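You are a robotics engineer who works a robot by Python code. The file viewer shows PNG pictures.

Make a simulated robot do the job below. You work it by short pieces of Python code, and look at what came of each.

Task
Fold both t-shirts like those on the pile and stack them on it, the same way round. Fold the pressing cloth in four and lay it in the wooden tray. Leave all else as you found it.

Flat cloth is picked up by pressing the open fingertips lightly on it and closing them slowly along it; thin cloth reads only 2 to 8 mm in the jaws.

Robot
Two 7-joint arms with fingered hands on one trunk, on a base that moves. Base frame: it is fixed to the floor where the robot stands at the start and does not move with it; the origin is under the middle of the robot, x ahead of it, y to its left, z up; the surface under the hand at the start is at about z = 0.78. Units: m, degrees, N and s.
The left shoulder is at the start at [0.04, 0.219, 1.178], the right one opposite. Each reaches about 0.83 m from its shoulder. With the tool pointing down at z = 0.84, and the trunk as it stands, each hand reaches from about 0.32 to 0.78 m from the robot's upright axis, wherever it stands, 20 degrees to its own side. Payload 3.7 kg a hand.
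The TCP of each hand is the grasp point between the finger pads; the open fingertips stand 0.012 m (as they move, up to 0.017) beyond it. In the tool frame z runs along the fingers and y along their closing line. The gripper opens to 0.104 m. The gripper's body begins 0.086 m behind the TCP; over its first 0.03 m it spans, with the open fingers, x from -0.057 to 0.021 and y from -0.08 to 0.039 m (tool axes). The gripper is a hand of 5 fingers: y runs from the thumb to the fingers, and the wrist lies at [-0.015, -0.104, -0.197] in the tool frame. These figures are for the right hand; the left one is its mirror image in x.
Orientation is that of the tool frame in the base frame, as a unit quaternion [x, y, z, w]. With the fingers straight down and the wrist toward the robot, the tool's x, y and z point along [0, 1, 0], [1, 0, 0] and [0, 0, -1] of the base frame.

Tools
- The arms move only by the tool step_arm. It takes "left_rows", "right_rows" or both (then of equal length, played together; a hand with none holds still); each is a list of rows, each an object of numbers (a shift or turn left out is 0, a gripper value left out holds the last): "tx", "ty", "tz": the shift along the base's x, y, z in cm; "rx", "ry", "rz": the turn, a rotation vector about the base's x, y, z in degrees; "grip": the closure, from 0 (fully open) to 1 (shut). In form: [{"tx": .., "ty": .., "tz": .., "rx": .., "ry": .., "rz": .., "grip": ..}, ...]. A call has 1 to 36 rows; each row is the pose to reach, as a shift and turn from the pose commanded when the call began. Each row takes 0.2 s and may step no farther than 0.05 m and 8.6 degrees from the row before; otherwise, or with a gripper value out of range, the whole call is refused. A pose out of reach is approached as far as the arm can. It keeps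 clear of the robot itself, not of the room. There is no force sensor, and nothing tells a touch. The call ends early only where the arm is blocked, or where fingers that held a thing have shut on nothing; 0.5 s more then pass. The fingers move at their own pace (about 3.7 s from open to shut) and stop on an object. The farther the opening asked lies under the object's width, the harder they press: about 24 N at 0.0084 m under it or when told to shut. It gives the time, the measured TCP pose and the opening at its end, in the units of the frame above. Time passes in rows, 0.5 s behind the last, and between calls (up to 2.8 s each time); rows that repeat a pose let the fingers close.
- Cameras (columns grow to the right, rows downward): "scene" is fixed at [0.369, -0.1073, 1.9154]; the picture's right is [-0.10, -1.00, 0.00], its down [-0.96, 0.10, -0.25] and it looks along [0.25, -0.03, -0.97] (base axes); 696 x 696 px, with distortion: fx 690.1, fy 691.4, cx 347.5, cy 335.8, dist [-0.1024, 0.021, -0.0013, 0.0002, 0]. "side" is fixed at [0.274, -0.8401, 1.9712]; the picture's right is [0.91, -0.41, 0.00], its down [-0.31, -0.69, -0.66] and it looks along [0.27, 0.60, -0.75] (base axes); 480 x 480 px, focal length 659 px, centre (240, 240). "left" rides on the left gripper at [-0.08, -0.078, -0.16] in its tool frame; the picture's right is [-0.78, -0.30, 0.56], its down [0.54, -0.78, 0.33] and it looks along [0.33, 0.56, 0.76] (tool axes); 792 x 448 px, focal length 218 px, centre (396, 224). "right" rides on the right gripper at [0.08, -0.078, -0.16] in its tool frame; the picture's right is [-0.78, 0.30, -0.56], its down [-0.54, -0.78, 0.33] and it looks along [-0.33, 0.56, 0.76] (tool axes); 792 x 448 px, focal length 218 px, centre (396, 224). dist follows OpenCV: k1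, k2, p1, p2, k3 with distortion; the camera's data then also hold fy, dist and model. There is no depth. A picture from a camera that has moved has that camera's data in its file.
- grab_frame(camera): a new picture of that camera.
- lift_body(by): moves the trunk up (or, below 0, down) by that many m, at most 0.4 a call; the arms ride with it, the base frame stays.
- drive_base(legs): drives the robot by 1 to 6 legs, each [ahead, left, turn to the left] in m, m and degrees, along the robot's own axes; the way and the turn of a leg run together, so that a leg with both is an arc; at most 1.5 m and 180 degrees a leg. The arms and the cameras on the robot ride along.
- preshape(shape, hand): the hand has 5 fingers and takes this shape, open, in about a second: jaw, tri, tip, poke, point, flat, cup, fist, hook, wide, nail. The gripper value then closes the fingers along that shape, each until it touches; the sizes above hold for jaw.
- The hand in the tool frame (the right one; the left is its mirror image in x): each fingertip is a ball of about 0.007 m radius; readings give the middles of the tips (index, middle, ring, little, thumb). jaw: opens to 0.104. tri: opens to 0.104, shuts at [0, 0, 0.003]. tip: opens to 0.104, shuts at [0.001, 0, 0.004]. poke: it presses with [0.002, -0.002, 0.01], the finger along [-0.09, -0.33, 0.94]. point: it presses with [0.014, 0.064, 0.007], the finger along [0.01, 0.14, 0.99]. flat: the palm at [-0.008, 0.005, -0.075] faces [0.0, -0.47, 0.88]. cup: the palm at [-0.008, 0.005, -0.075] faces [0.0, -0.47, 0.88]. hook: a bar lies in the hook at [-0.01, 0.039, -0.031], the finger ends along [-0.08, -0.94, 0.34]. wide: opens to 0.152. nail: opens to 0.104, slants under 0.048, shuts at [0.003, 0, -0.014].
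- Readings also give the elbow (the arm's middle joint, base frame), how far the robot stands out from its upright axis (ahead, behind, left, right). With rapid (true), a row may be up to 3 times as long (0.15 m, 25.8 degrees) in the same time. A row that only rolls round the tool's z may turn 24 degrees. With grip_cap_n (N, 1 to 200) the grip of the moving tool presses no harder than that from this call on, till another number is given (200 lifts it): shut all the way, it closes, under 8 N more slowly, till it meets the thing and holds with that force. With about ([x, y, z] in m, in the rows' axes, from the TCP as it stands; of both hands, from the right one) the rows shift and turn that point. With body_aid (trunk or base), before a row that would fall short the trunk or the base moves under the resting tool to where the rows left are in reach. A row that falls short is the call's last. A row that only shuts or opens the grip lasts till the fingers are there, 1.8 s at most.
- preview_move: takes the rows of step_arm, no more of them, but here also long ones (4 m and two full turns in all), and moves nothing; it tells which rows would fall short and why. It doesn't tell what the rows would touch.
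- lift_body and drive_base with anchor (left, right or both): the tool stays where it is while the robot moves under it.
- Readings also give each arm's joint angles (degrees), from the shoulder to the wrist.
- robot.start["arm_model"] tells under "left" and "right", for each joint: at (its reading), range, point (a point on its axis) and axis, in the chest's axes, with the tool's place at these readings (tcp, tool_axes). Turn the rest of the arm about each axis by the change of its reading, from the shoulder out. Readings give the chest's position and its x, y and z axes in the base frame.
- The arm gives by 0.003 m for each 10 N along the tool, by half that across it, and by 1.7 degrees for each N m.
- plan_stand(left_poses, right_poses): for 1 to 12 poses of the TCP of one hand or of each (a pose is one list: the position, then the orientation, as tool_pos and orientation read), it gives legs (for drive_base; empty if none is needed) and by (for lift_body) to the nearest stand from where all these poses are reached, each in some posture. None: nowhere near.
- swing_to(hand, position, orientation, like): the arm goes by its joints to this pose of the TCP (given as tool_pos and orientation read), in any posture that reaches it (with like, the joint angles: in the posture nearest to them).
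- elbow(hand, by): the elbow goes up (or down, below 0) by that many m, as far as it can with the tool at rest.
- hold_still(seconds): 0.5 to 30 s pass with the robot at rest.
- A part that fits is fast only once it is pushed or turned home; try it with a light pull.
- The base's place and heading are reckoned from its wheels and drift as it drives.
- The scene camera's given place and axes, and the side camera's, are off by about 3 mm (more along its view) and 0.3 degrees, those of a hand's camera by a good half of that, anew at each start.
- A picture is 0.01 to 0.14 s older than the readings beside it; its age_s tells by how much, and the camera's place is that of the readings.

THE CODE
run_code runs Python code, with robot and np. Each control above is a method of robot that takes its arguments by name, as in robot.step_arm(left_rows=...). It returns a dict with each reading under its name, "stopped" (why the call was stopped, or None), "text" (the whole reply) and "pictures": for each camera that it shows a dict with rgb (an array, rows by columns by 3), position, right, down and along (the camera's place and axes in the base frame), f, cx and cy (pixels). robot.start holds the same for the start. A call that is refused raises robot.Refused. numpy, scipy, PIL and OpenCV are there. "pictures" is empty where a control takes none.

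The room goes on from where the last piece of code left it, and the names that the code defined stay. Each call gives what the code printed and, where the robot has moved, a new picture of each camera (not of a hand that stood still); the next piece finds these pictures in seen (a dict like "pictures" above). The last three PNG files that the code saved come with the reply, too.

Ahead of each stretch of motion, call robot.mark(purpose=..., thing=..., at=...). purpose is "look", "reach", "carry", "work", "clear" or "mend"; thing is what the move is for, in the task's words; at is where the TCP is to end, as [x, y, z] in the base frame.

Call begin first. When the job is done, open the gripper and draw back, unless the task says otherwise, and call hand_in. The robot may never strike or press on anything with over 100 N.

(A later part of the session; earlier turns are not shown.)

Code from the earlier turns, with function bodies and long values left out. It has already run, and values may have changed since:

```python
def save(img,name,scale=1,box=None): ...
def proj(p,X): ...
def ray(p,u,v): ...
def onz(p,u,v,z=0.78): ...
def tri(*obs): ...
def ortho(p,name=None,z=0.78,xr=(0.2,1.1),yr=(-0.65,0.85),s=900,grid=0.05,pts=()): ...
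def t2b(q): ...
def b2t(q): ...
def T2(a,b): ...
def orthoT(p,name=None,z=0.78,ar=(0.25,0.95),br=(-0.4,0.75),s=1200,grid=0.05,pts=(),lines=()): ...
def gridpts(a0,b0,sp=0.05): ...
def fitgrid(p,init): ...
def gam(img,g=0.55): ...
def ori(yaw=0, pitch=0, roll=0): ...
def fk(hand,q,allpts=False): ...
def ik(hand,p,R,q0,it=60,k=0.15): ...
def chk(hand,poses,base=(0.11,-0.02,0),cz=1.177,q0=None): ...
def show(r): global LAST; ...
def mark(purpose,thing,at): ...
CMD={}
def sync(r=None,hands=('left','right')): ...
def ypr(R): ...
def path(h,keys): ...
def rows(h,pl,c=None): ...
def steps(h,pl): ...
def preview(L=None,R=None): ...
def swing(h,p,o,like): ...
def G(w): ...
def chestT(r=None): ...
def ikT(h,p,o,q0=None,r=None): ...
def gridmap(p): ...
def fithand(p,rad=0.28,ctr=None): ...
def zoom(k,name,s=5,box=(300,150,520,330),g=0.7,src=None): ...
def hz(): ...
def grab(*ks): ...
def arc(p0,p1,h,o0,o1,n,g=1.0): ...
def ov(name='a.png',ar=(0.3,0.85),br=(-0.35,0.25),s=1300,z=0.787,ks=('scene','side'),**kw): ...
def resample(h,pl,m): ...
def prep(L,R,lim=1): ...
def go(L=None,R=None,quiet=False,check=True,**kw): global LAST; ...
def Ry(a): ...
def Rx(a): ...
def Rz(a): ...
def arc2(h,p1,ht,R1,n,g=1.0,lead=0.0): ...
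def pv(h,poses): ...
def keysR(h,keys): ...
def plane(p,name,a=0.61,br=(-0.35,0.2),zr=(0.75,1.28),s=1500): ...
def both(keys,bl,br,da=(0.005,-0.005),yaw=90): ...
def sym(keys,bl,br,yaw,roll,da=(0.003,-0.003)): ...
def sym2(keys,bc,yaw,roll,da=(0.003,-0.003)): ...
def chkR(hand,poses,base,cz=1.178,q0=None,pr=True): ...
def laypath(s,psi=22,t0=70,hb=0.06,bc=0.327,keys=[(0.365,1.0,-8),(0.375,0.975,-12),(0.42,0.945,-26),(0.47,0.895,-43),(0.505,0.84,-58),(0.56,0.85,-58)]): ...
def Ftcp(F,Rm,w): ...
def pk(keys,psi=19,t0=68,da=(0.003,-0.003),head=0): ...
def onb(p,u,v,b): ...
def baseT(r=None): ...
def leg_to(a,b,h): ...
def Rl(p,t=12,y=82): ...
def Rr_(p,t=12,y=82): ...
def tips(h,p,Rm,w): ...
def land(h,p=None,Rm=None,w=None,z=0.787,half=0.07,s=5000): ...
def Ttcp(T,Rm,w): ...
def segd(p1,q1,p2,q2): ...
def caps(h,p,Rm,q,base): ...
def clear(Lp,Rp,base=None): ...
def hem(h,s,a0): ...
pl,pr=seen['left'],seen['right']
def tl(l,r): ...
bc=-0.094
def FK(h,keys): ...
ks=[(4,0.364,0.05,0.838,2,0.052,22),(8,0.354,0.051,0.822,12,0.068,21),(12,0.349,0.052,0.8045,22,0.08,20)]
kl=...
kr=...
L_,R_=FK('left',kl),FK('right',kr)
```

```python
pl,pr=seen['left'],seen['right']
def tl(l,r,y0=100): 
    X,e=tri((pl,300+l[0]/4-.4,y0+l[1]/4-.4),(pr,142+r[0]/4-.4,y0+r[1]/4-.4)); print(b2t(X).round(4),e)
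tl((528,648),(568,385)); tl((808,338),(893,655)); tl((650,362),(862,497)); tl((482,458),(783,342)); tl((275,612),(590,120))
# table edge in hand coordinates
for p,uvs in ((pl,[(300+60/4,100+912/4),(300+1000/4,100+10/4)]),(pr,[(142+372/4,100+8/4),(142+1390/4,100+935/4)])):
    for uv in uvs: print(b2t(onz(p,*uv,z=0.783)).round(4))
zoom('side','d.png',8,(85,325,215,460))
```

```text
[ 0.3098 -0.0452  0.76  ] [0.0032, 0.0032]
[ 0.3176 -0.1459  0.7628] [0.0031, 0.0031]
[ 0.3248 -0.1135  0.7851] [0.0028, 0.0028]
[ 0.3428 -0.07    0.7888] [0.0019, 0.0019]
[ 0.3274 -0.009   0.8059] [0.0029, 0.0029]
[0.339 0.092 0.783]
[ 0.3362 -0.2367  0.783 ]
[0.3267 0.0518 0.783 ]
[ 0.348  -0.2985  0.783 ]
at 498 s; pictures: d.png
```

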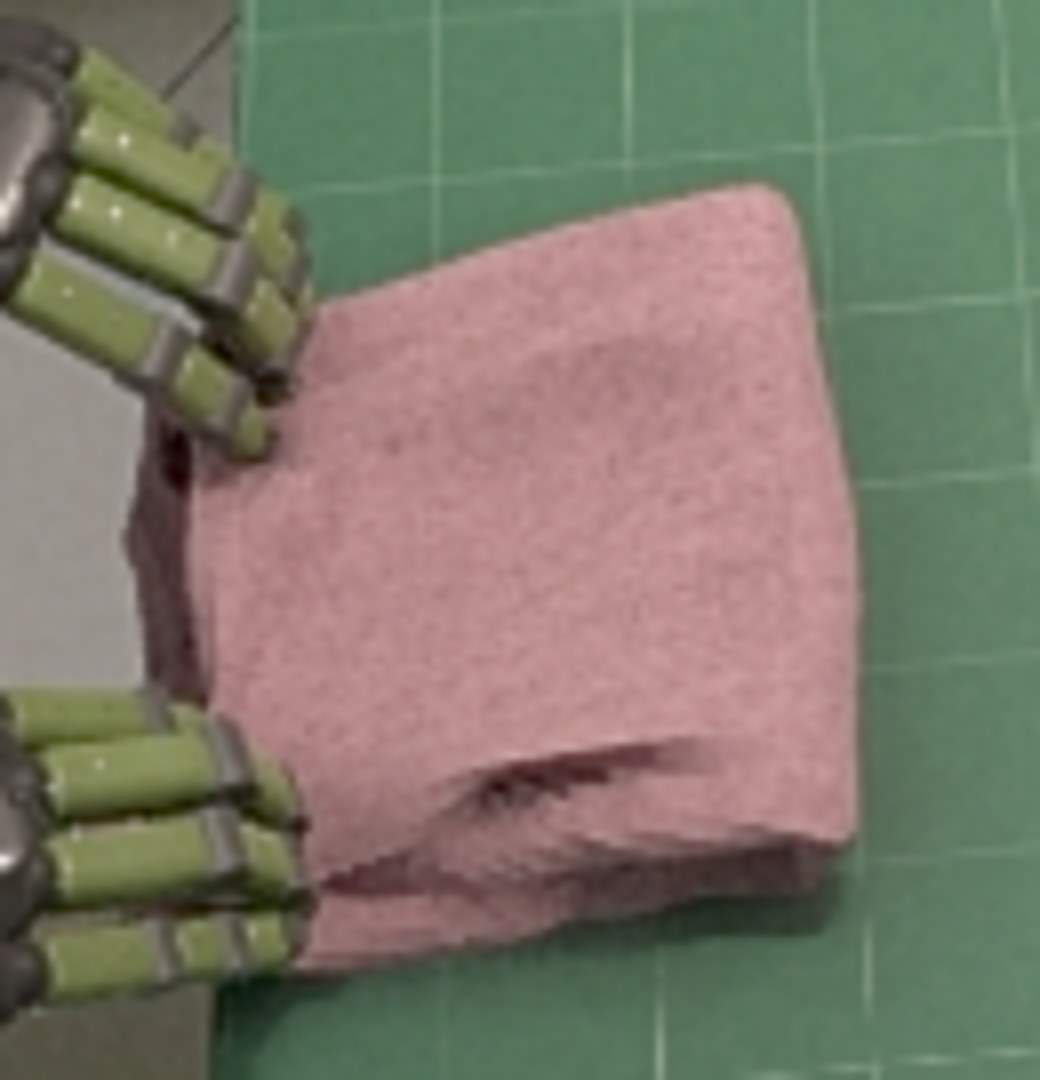

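```python
def kk(a0): return [(2,0.35,0.053,0.822,24,0.08,20),(4,a0,0.054,0.82,22,0.08,20),(7,a0,0.054,0.8022,22,0.08,20),(12,0.3435,0.054,0.802,30,0.085,20),(20,0.343,0.054,0.806,70,0.085,19)]
L_,R_=FK('left',kk(0.364)),FK('right',kk(0.369))
mark('reach','pink t-shirt (clamp the packet)',(0.322,-0.094,0.76))
go(L_,R_,grip_cap_n=12)
grab()
ov('a.png',ar=(0.22,0.6),br=(-0.25,0.1),s=2200)
zoom('left','l.png',4,(300,100,650,370)); zoom('right','r.png',4,(142,100,492,370))
```

```text
t 502.9 stopped None
left [ 0.3249 -0.0331  0.7604] ypr [-18.9  69.8  -0.3] w 0.0818 q [24.5, 30.2, -99.5, 84.9, -94.3, -81.0, 132.2] el [0.09 0.28 0.92]
right [ 0.3223 -0.1554  0.7609] ypr [19.2 69.9 -0.1] w 0.0829 q [14.4, 33.4, -84.4, 86.0, -105.0, -72.0, 135.8] el [ 0.04 -0.46  0.91]
left dev mm [ 0.5  0.2 -0.5]
right dev mm [-0.1 -0.6  0. ]
at 503 s; pictures: scene, right, left, side, a.png, l.png, r.png
```

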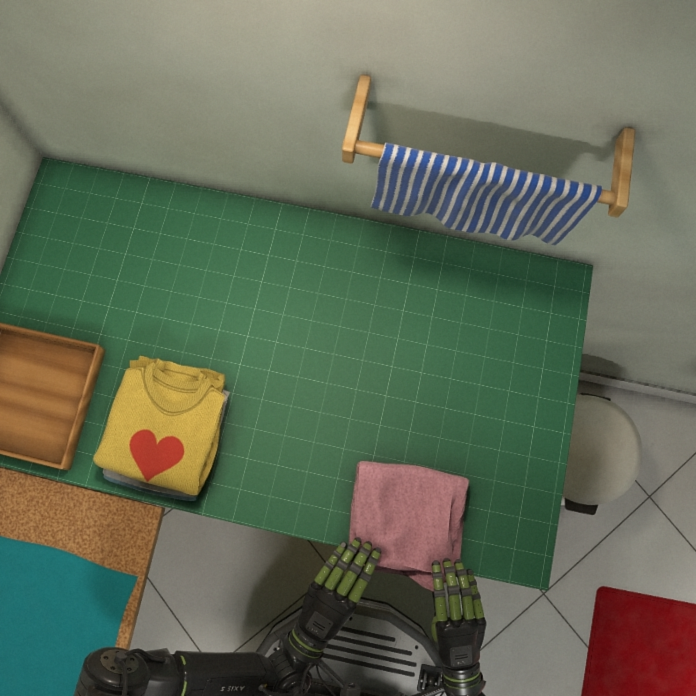

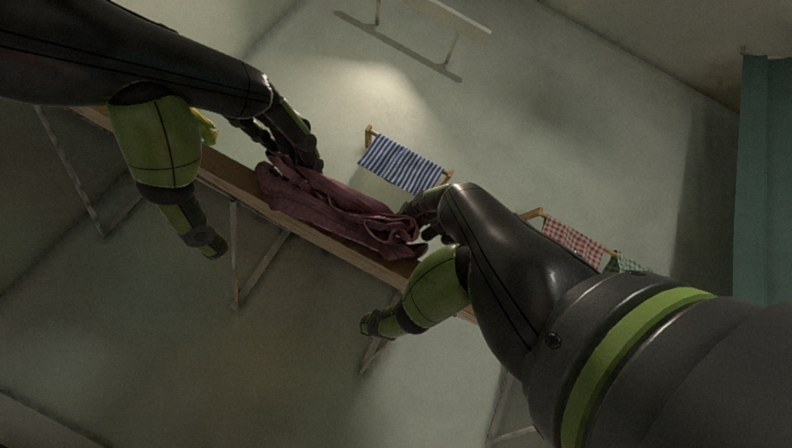

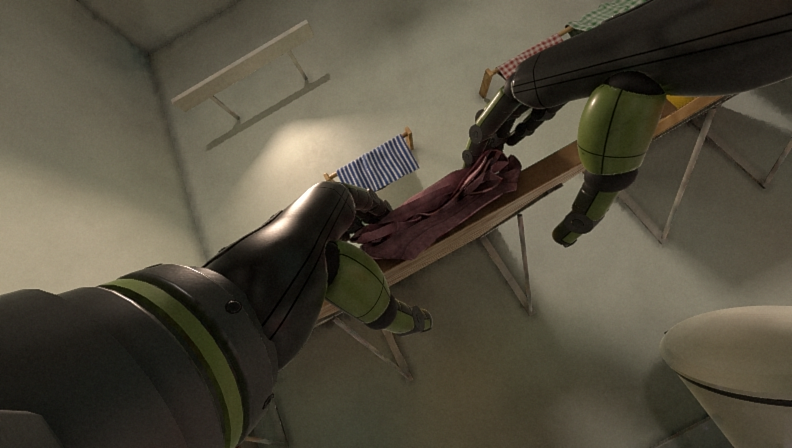

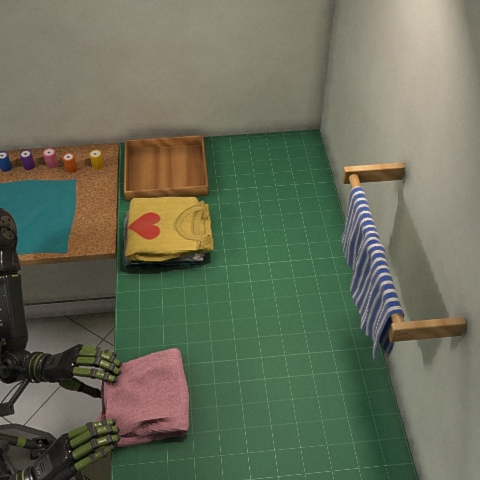

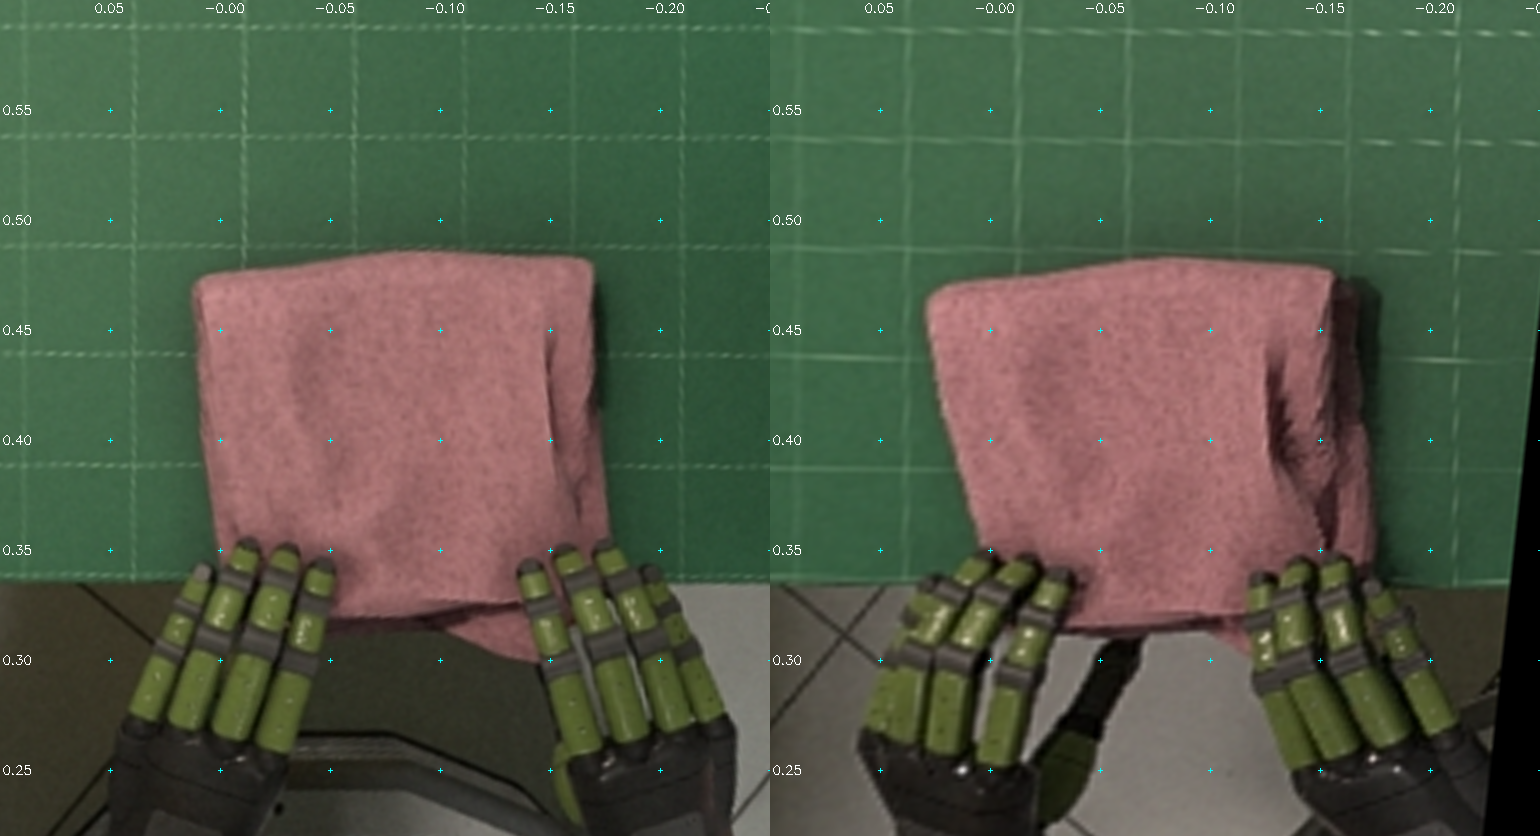

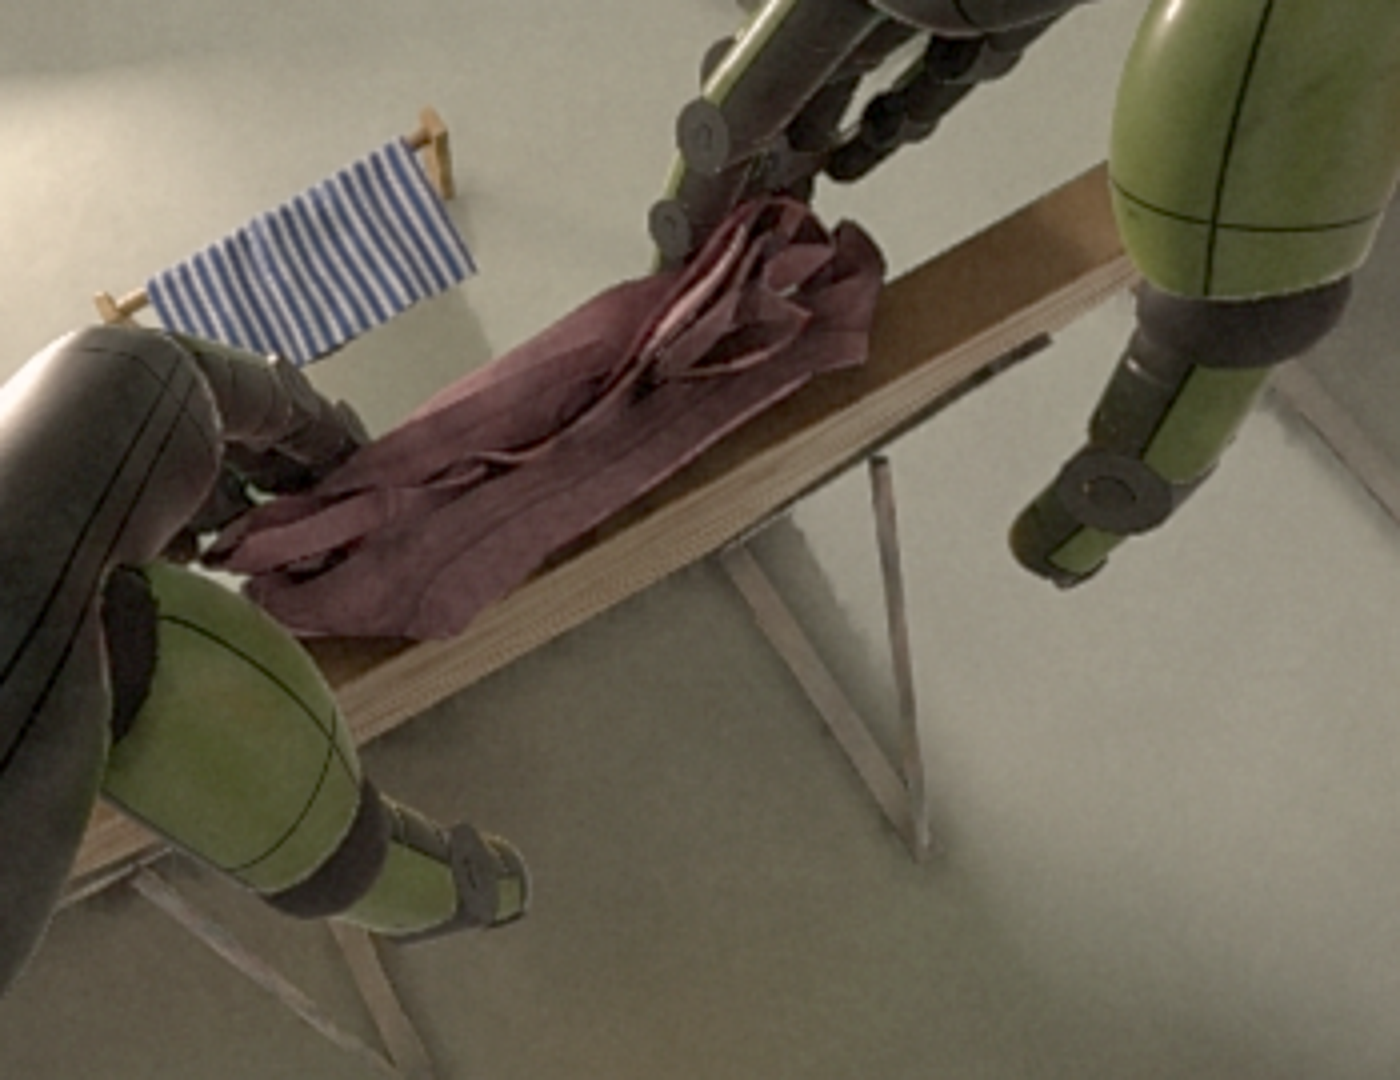

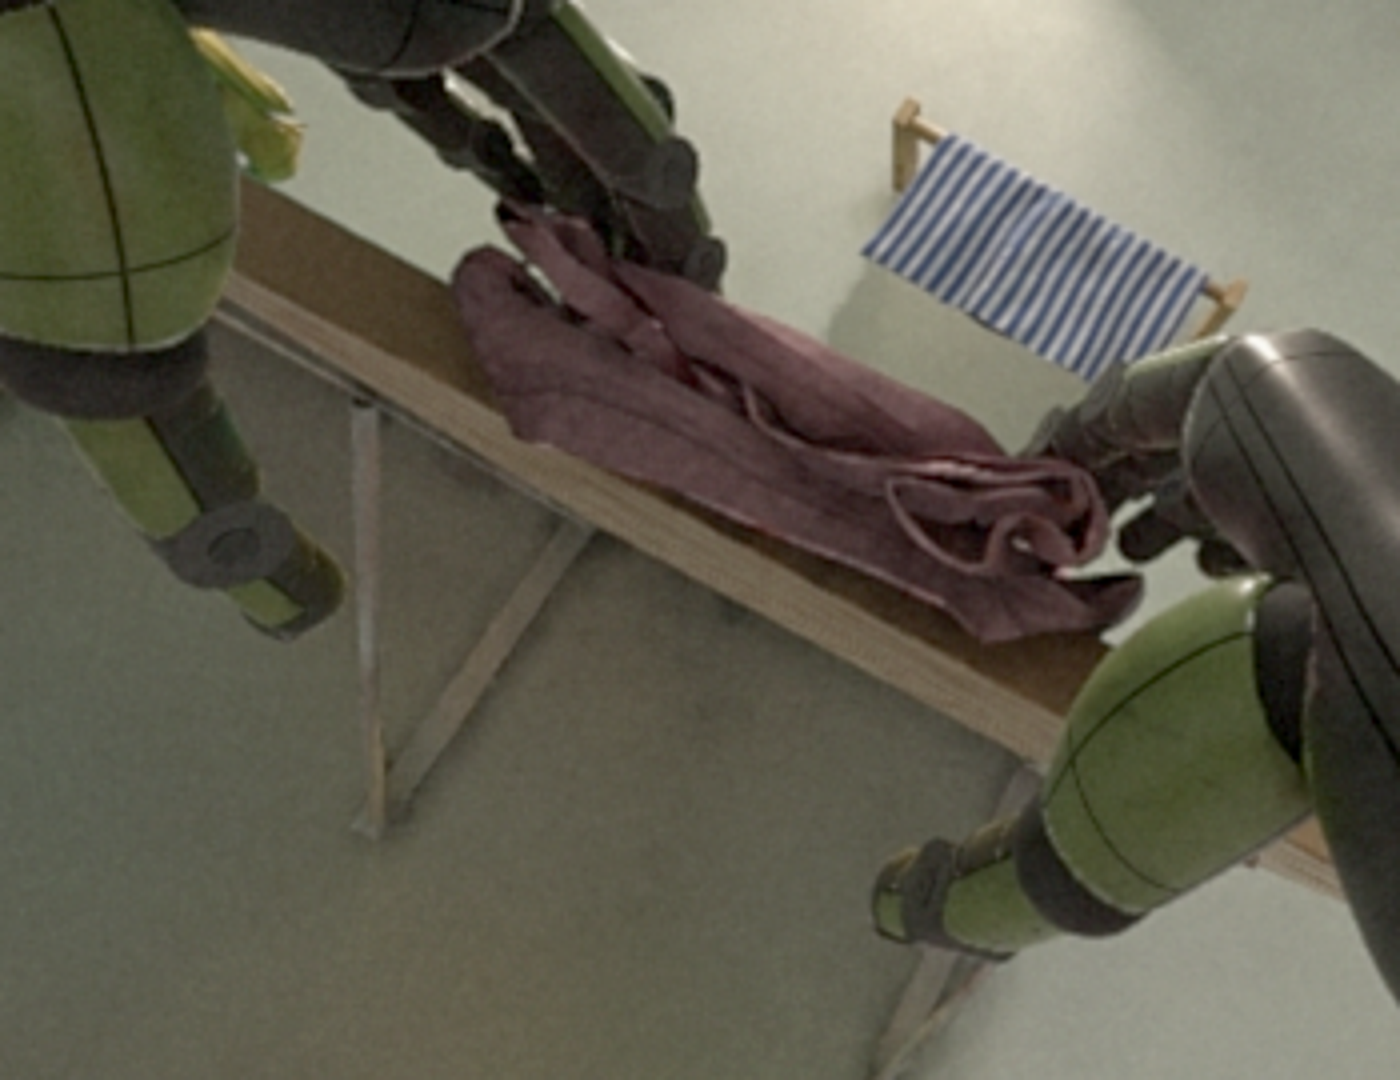

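```python
def CL(h):
    s=1 if h=='left' else -1; da=0.0008*s
    return keysR(h,[(8,(0.3255+da,bc+s*0.0585,0.777),ori(-s*19,68,0),G(0.046)),(16,(0.3295+da,bc+s*0.057,0.7875),ori(-s*19,68,0),G(0.012)),(19,(0.3297+da,bc+s*0.057,0.7885),ori(-s*19,68,0),1.0),(21,(0.3297+da,bc+s*0.057,0.7885),ori(-s*19,68,0),1.0)])
go(CL('left'),CL('right'),grip_cap_n=12)
grab()
ov('a.png',ar=(0.22,0.6),br=(-0.25,0.1),s=2200)
zoom('left','l.png',4,(300,100,650,370)); zoom('right','r.png',4,(142,100,492,370))
```

```text
t 508.0 stopped None
left [ 0.3295 -0.0362  0.7883] ypr [-19.   67.8  -0. ] w 0.009 q [26.0, 33.3, -98.0, 93.8, -90.8, -77.1, 126.2] el [0.09 0.29 0.93]
right [ 0.3272 -0.1512  0.7881] ypr [18.7 67.9  0.7] w 0.0118 q [14.9, 36.4, -82.7, 94.7, -100.8, -67.3, 130.0] el [ 0.04 -0.47  0.92]
left dev mm [-1.   0.8 -0.2]
right dev mm [-1.7 -0.2 -0.4]
at 508 s; pictures: scene, right, left, side, a.png, l.png, r.png
```

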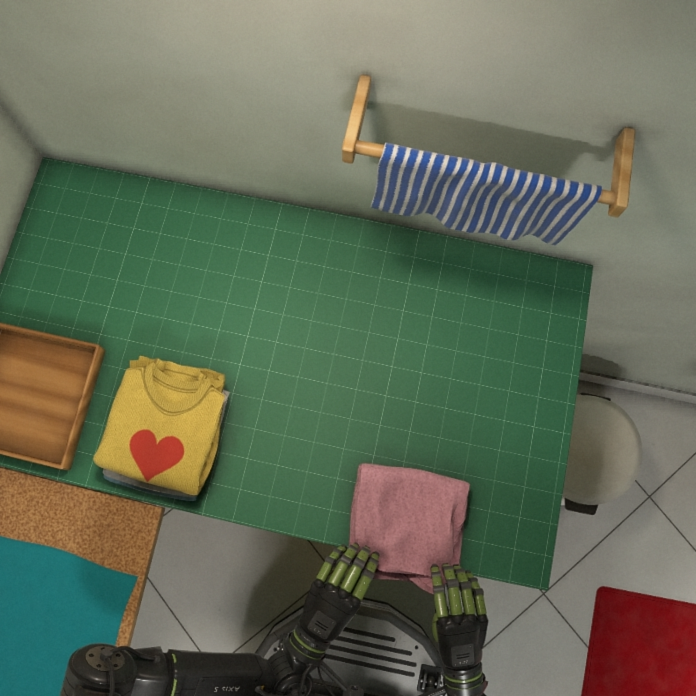

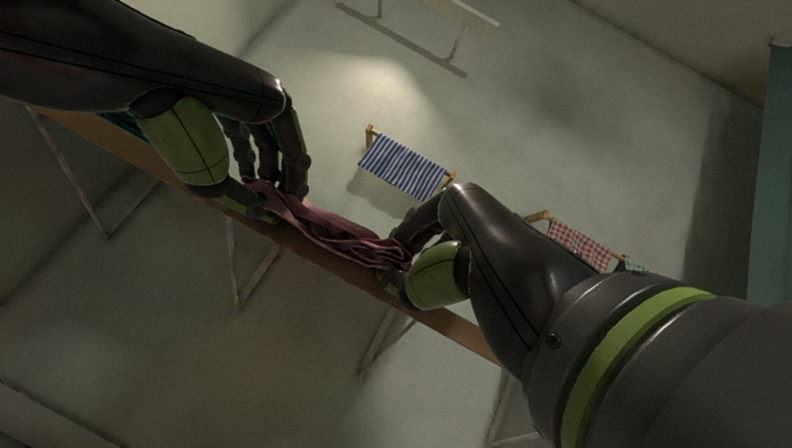

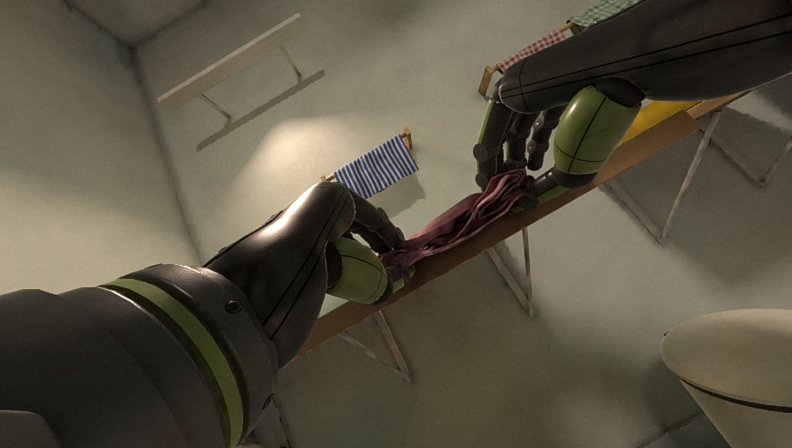

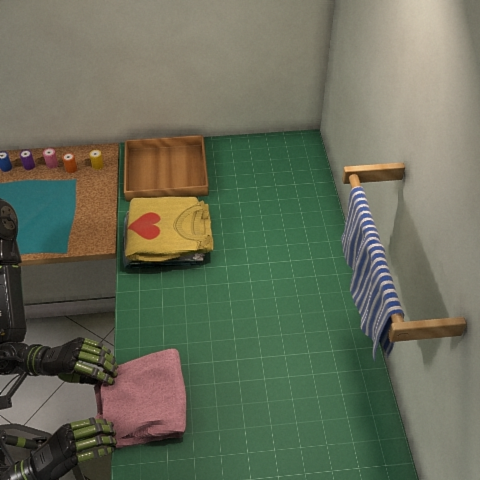

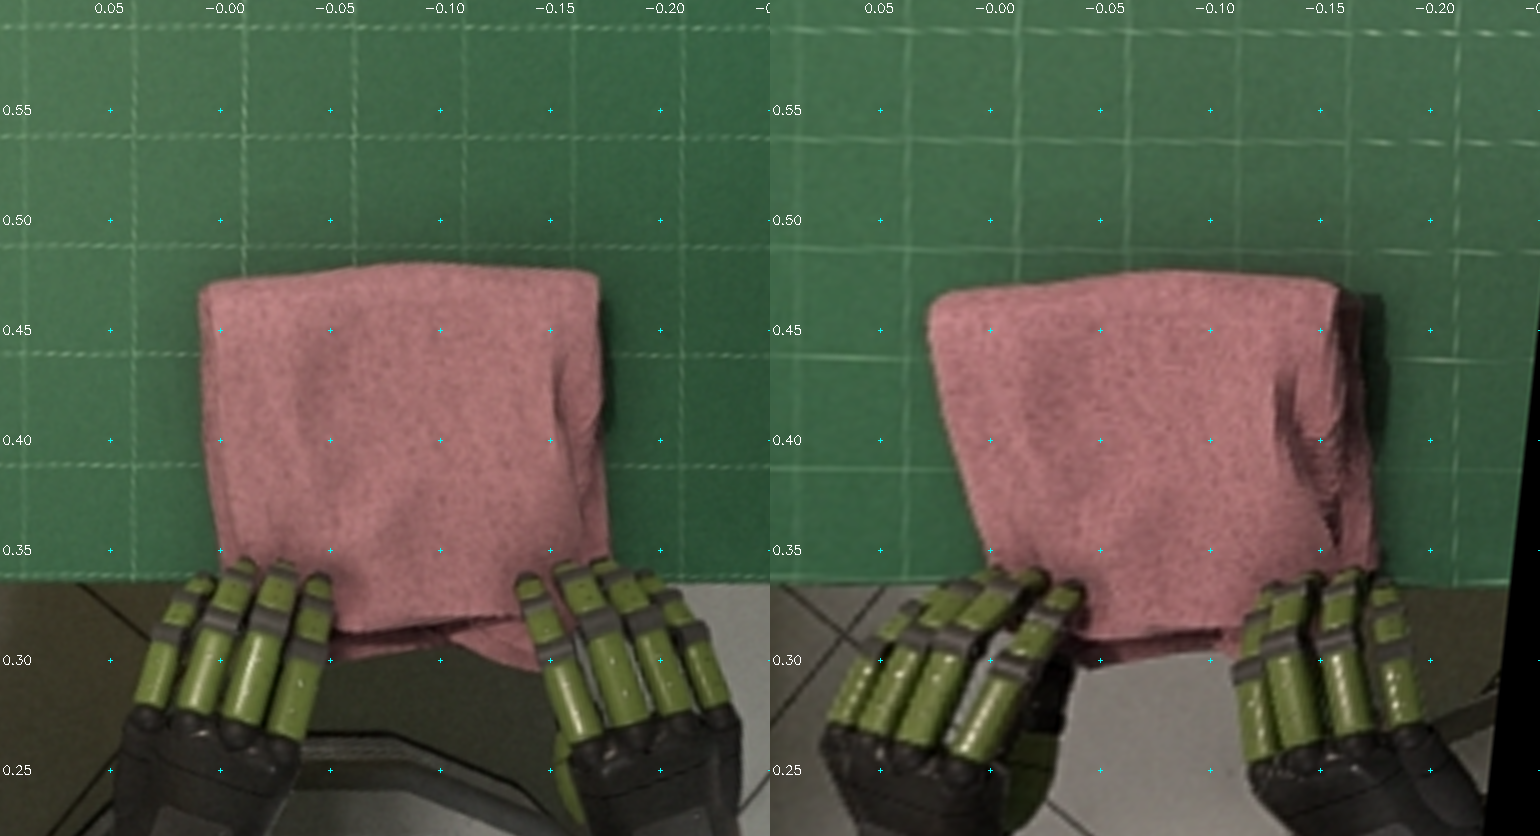

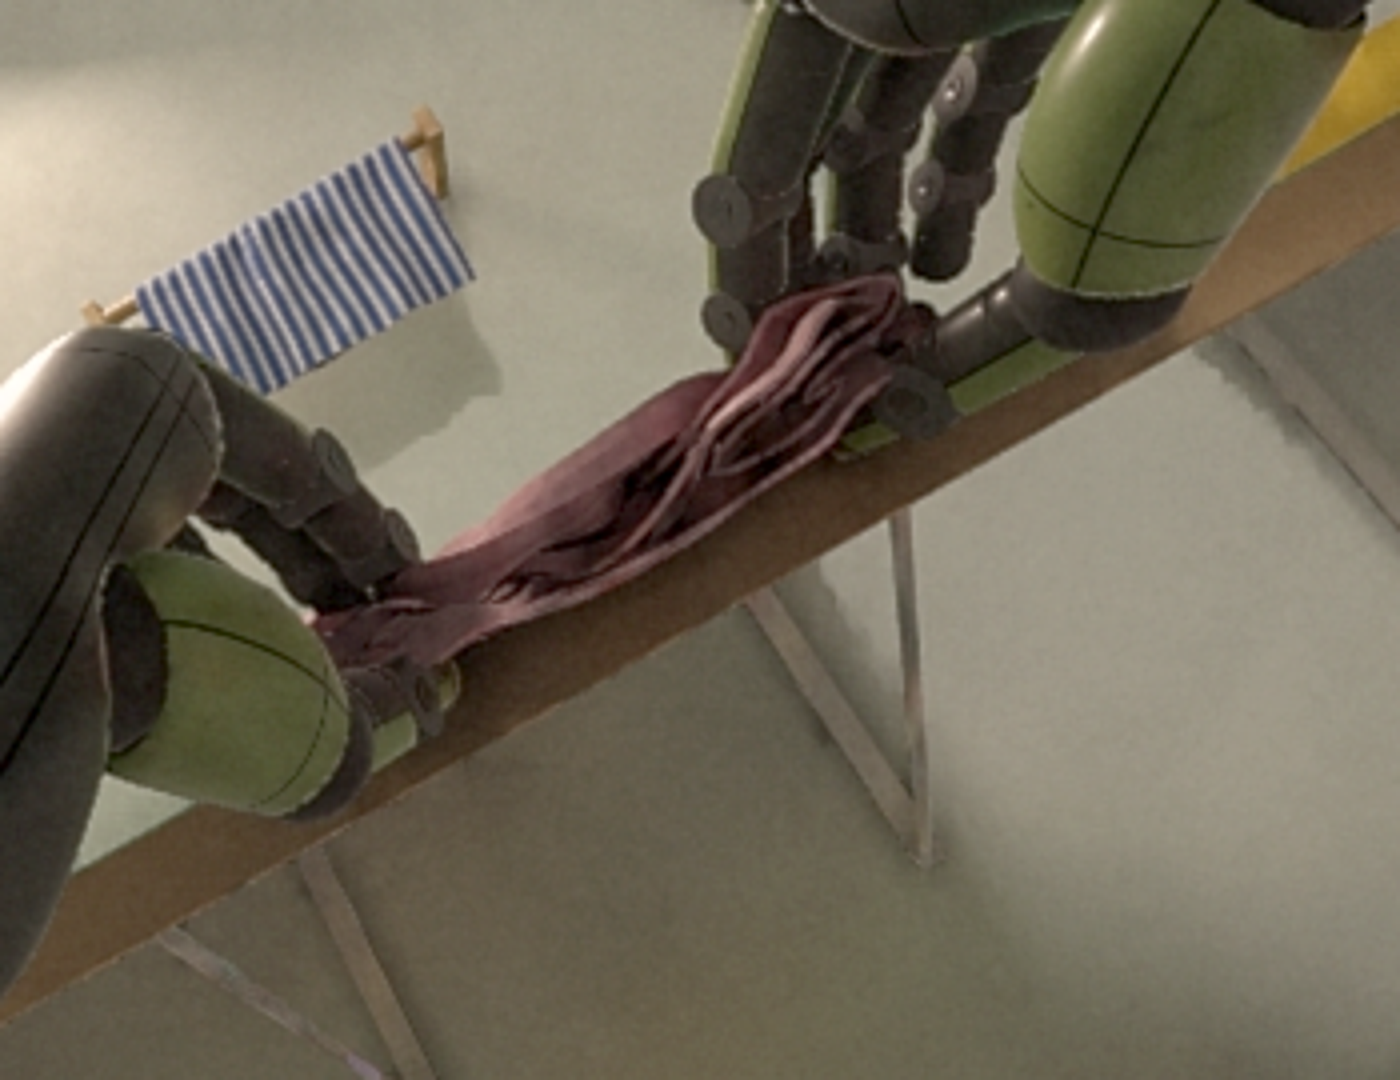

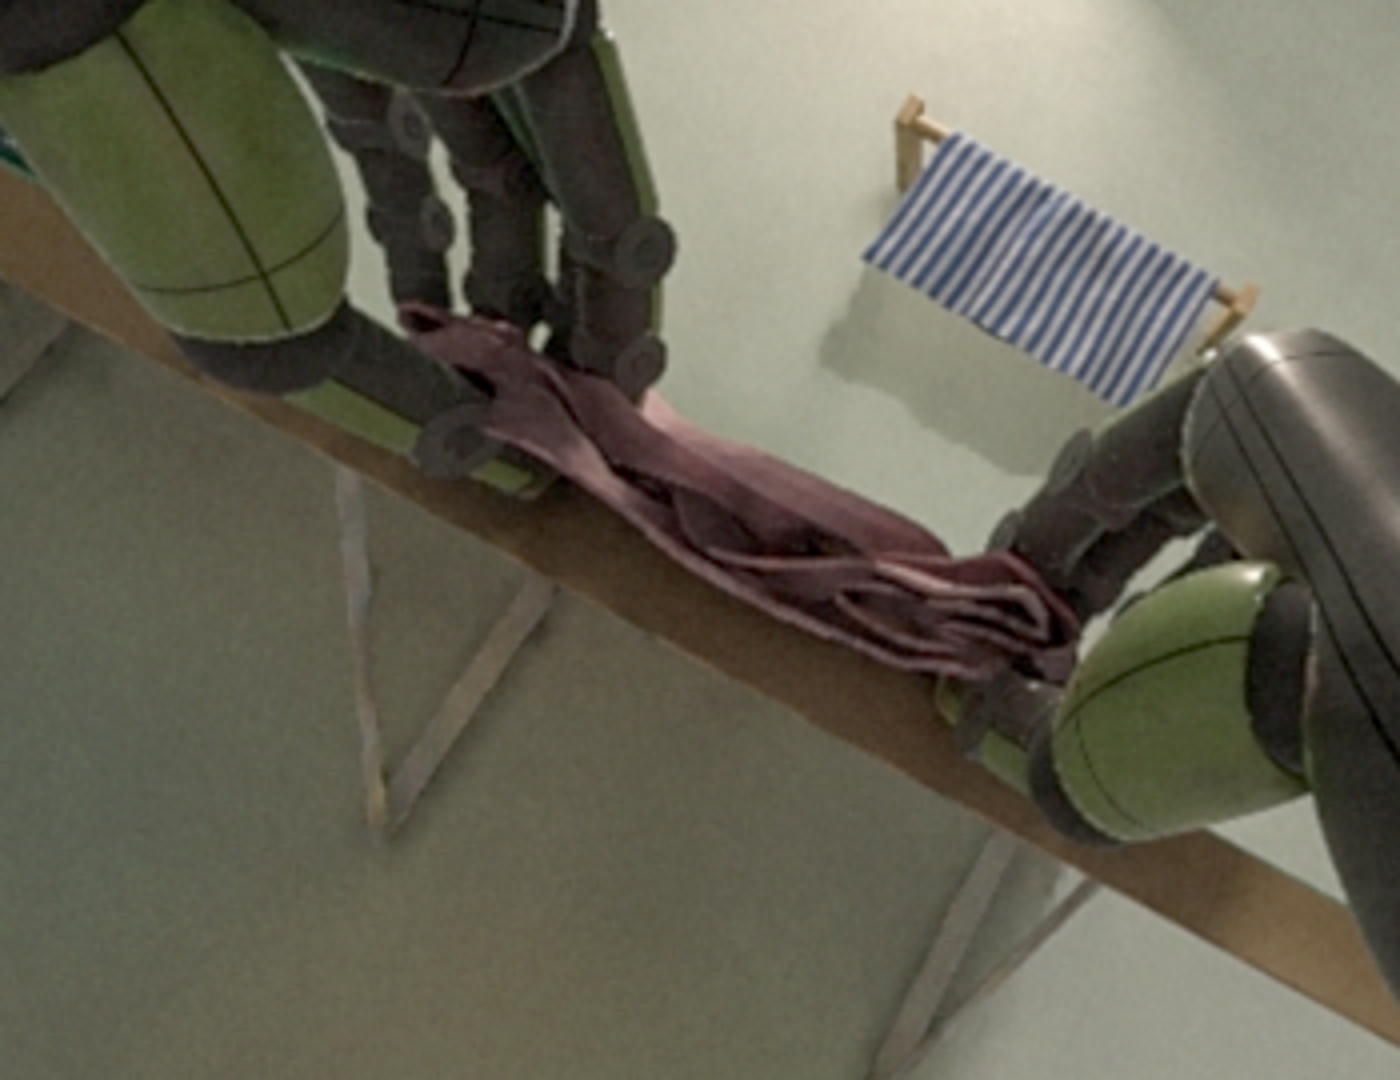

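```python
mark('carry','pink t-shirt',(0.385,-0.094,1.027))
L_,R_=pk([(4,0.328,bc,0.82,62,0.057),(9,0.345,bc,0.885,42,0.0575),(14,0.372,bc,0.955,18,0.058),(20,0.385,bc,1.027,0,0.058)],da=(0.001,-0.001))
r=go(L_,R_,grip_cap_n=12)
grab()
plane(seen['side'],'d.png',a=0.385,br=(-0.3,0.1),zr=(0.78,1.1)) if False else None
zoom('left','l.png',3,(250,80,700,448)); zoom('right','r.png',3,(92,80,542,448))
```

```text
t 513.3 stopped None
left [ 0.3864 -0.0357  1.0266] ypr [ -6.9   0.9 -17.7] w 0.0057 q [74.4, 39.5, -65.5, 123.4, 55.5, -81.8, 77.0] el [0.22 0.32 1.12]
right [ 0.3847 -0.1525  1.0262] ypr [ 6.8  1.2 17.4] w 0.0081 q [65.6, 39.5, -54.9, 124.7, 53.8, -86.6, 70.4] el [ 0.21 -0.49  1.08]
left dev mm [ 0.4  0.3 -0.4]
right dev mm [ 0.7 -0.5 -0.8]
at 514 s; pictures: scene, right, left, side, l.png, r.png
```

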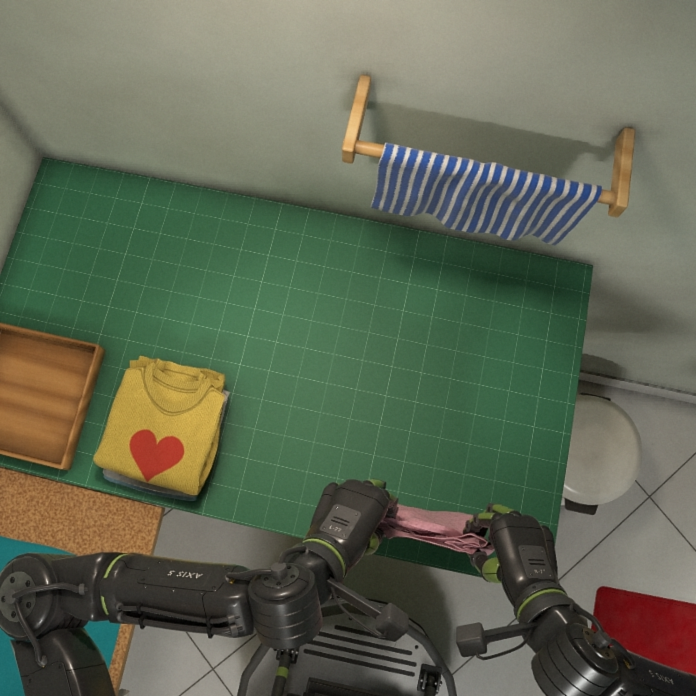

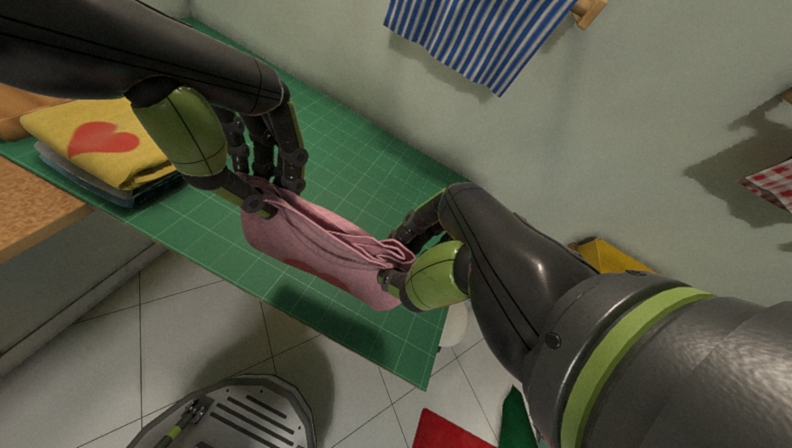

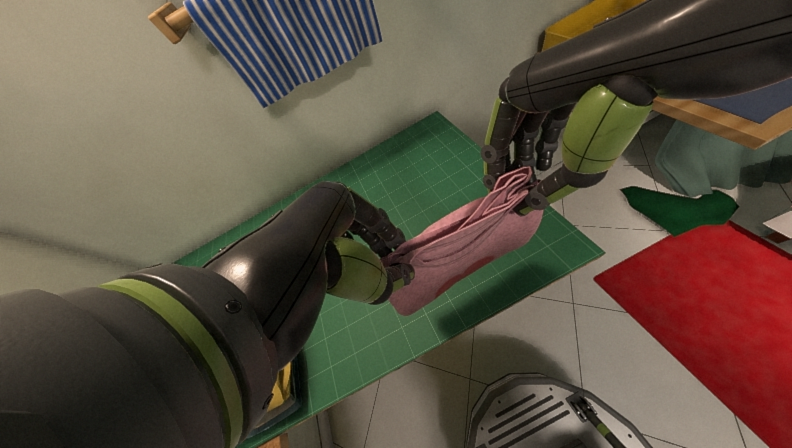

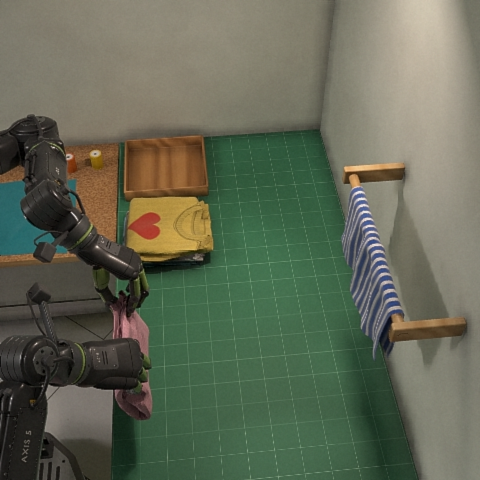

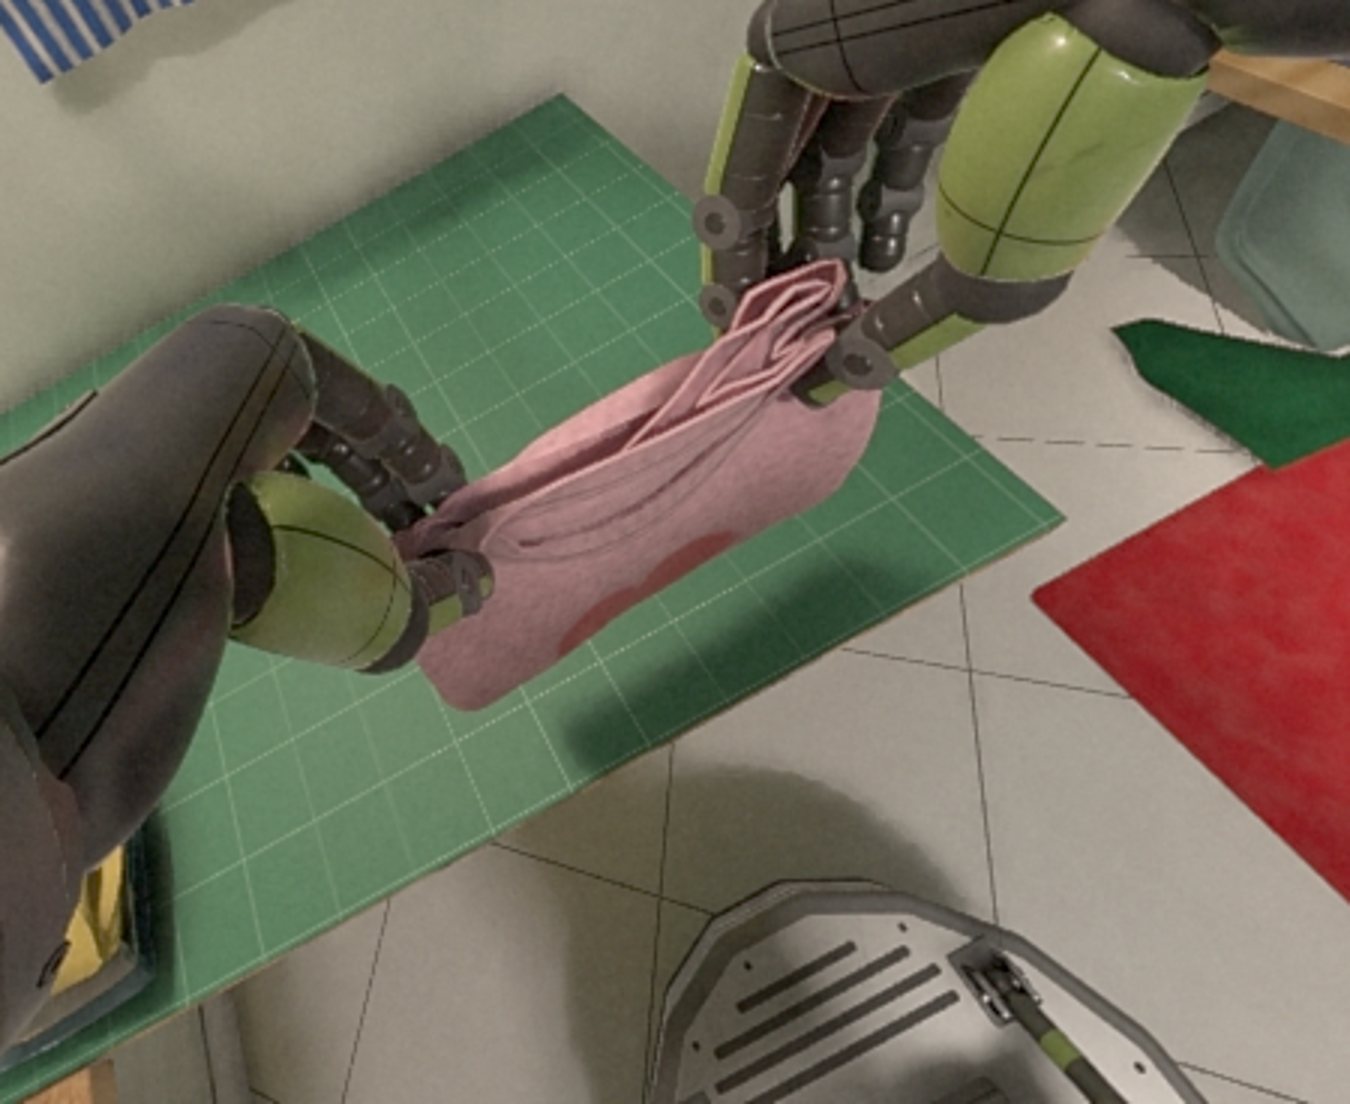

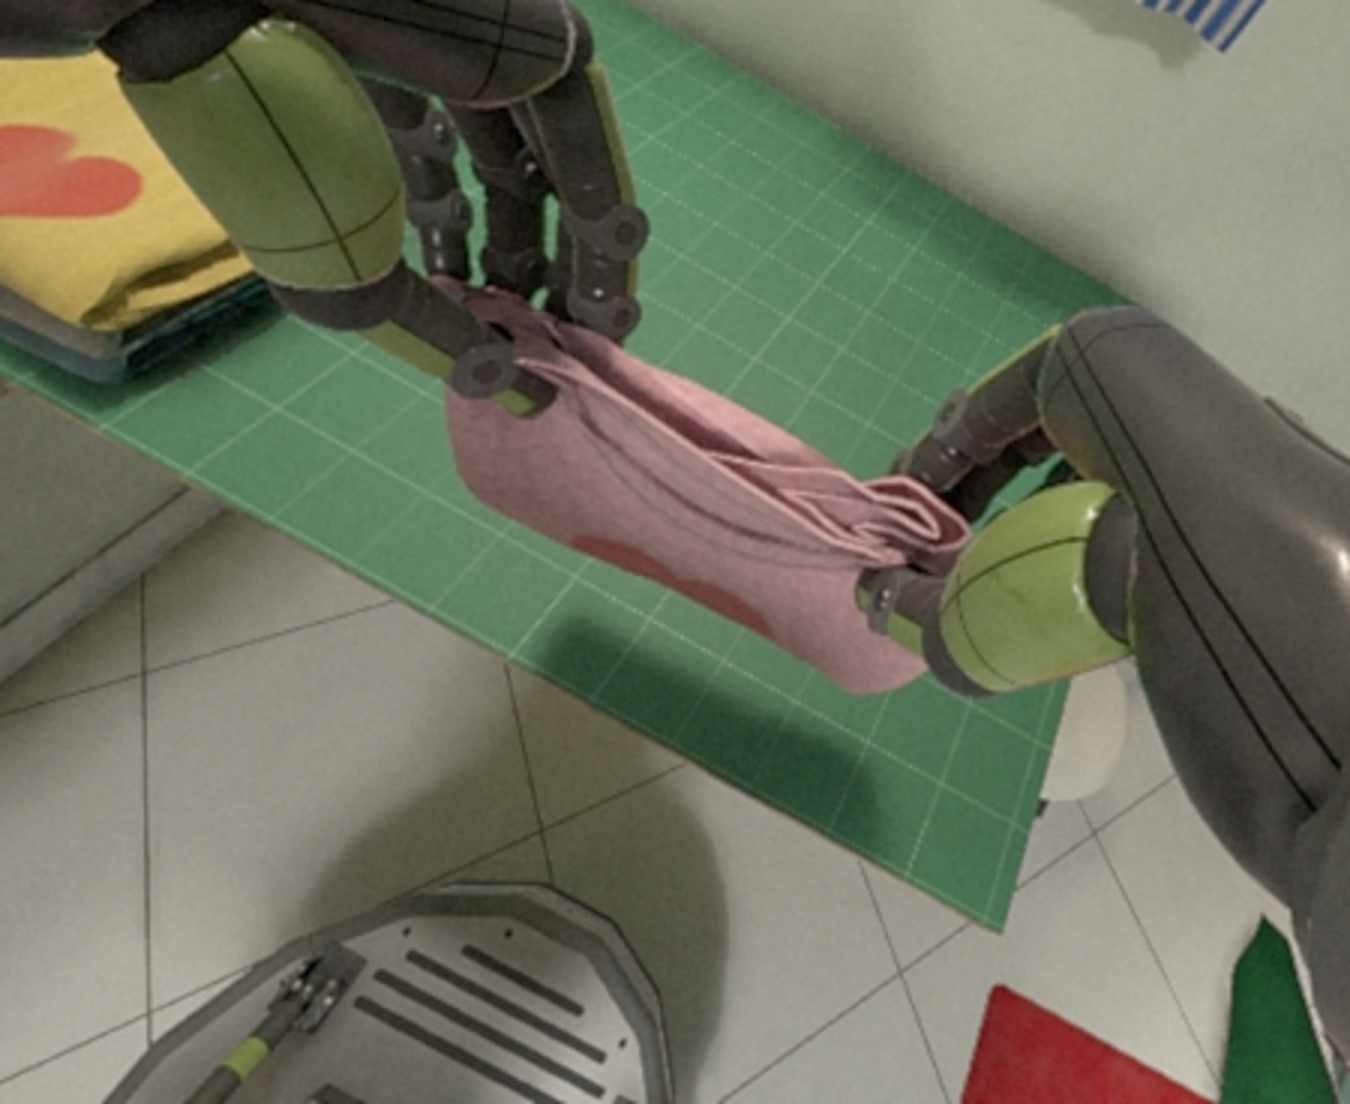

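```python
ov('a.png',ar=(0.3,0.62),br=(0.18,0.48),s=2600,z=0.835,grid=0.02)
pl,pr=seen['left'],seen['right']
def t3(l,r):
    X,e=tri((pl,250+l[0]/3-.33,80+l[1]/3-.33),(pr,92+r[0]/3-.33,80+r[1]/3-.33)); print(b2t(X).round(4),e)
t3((468,710),(470,495)); t3((835,495),(860,693))
zoom('side','d.png',8,(105,270,175,430))
```

```text
[ 0.3663 -0.0037  0.9325] [0.0033, 0.0033]
[ 0.3737 -0.1747  0.9234] [0.001, 0.001]
at 514 s; pictures: a.png, d.png
```

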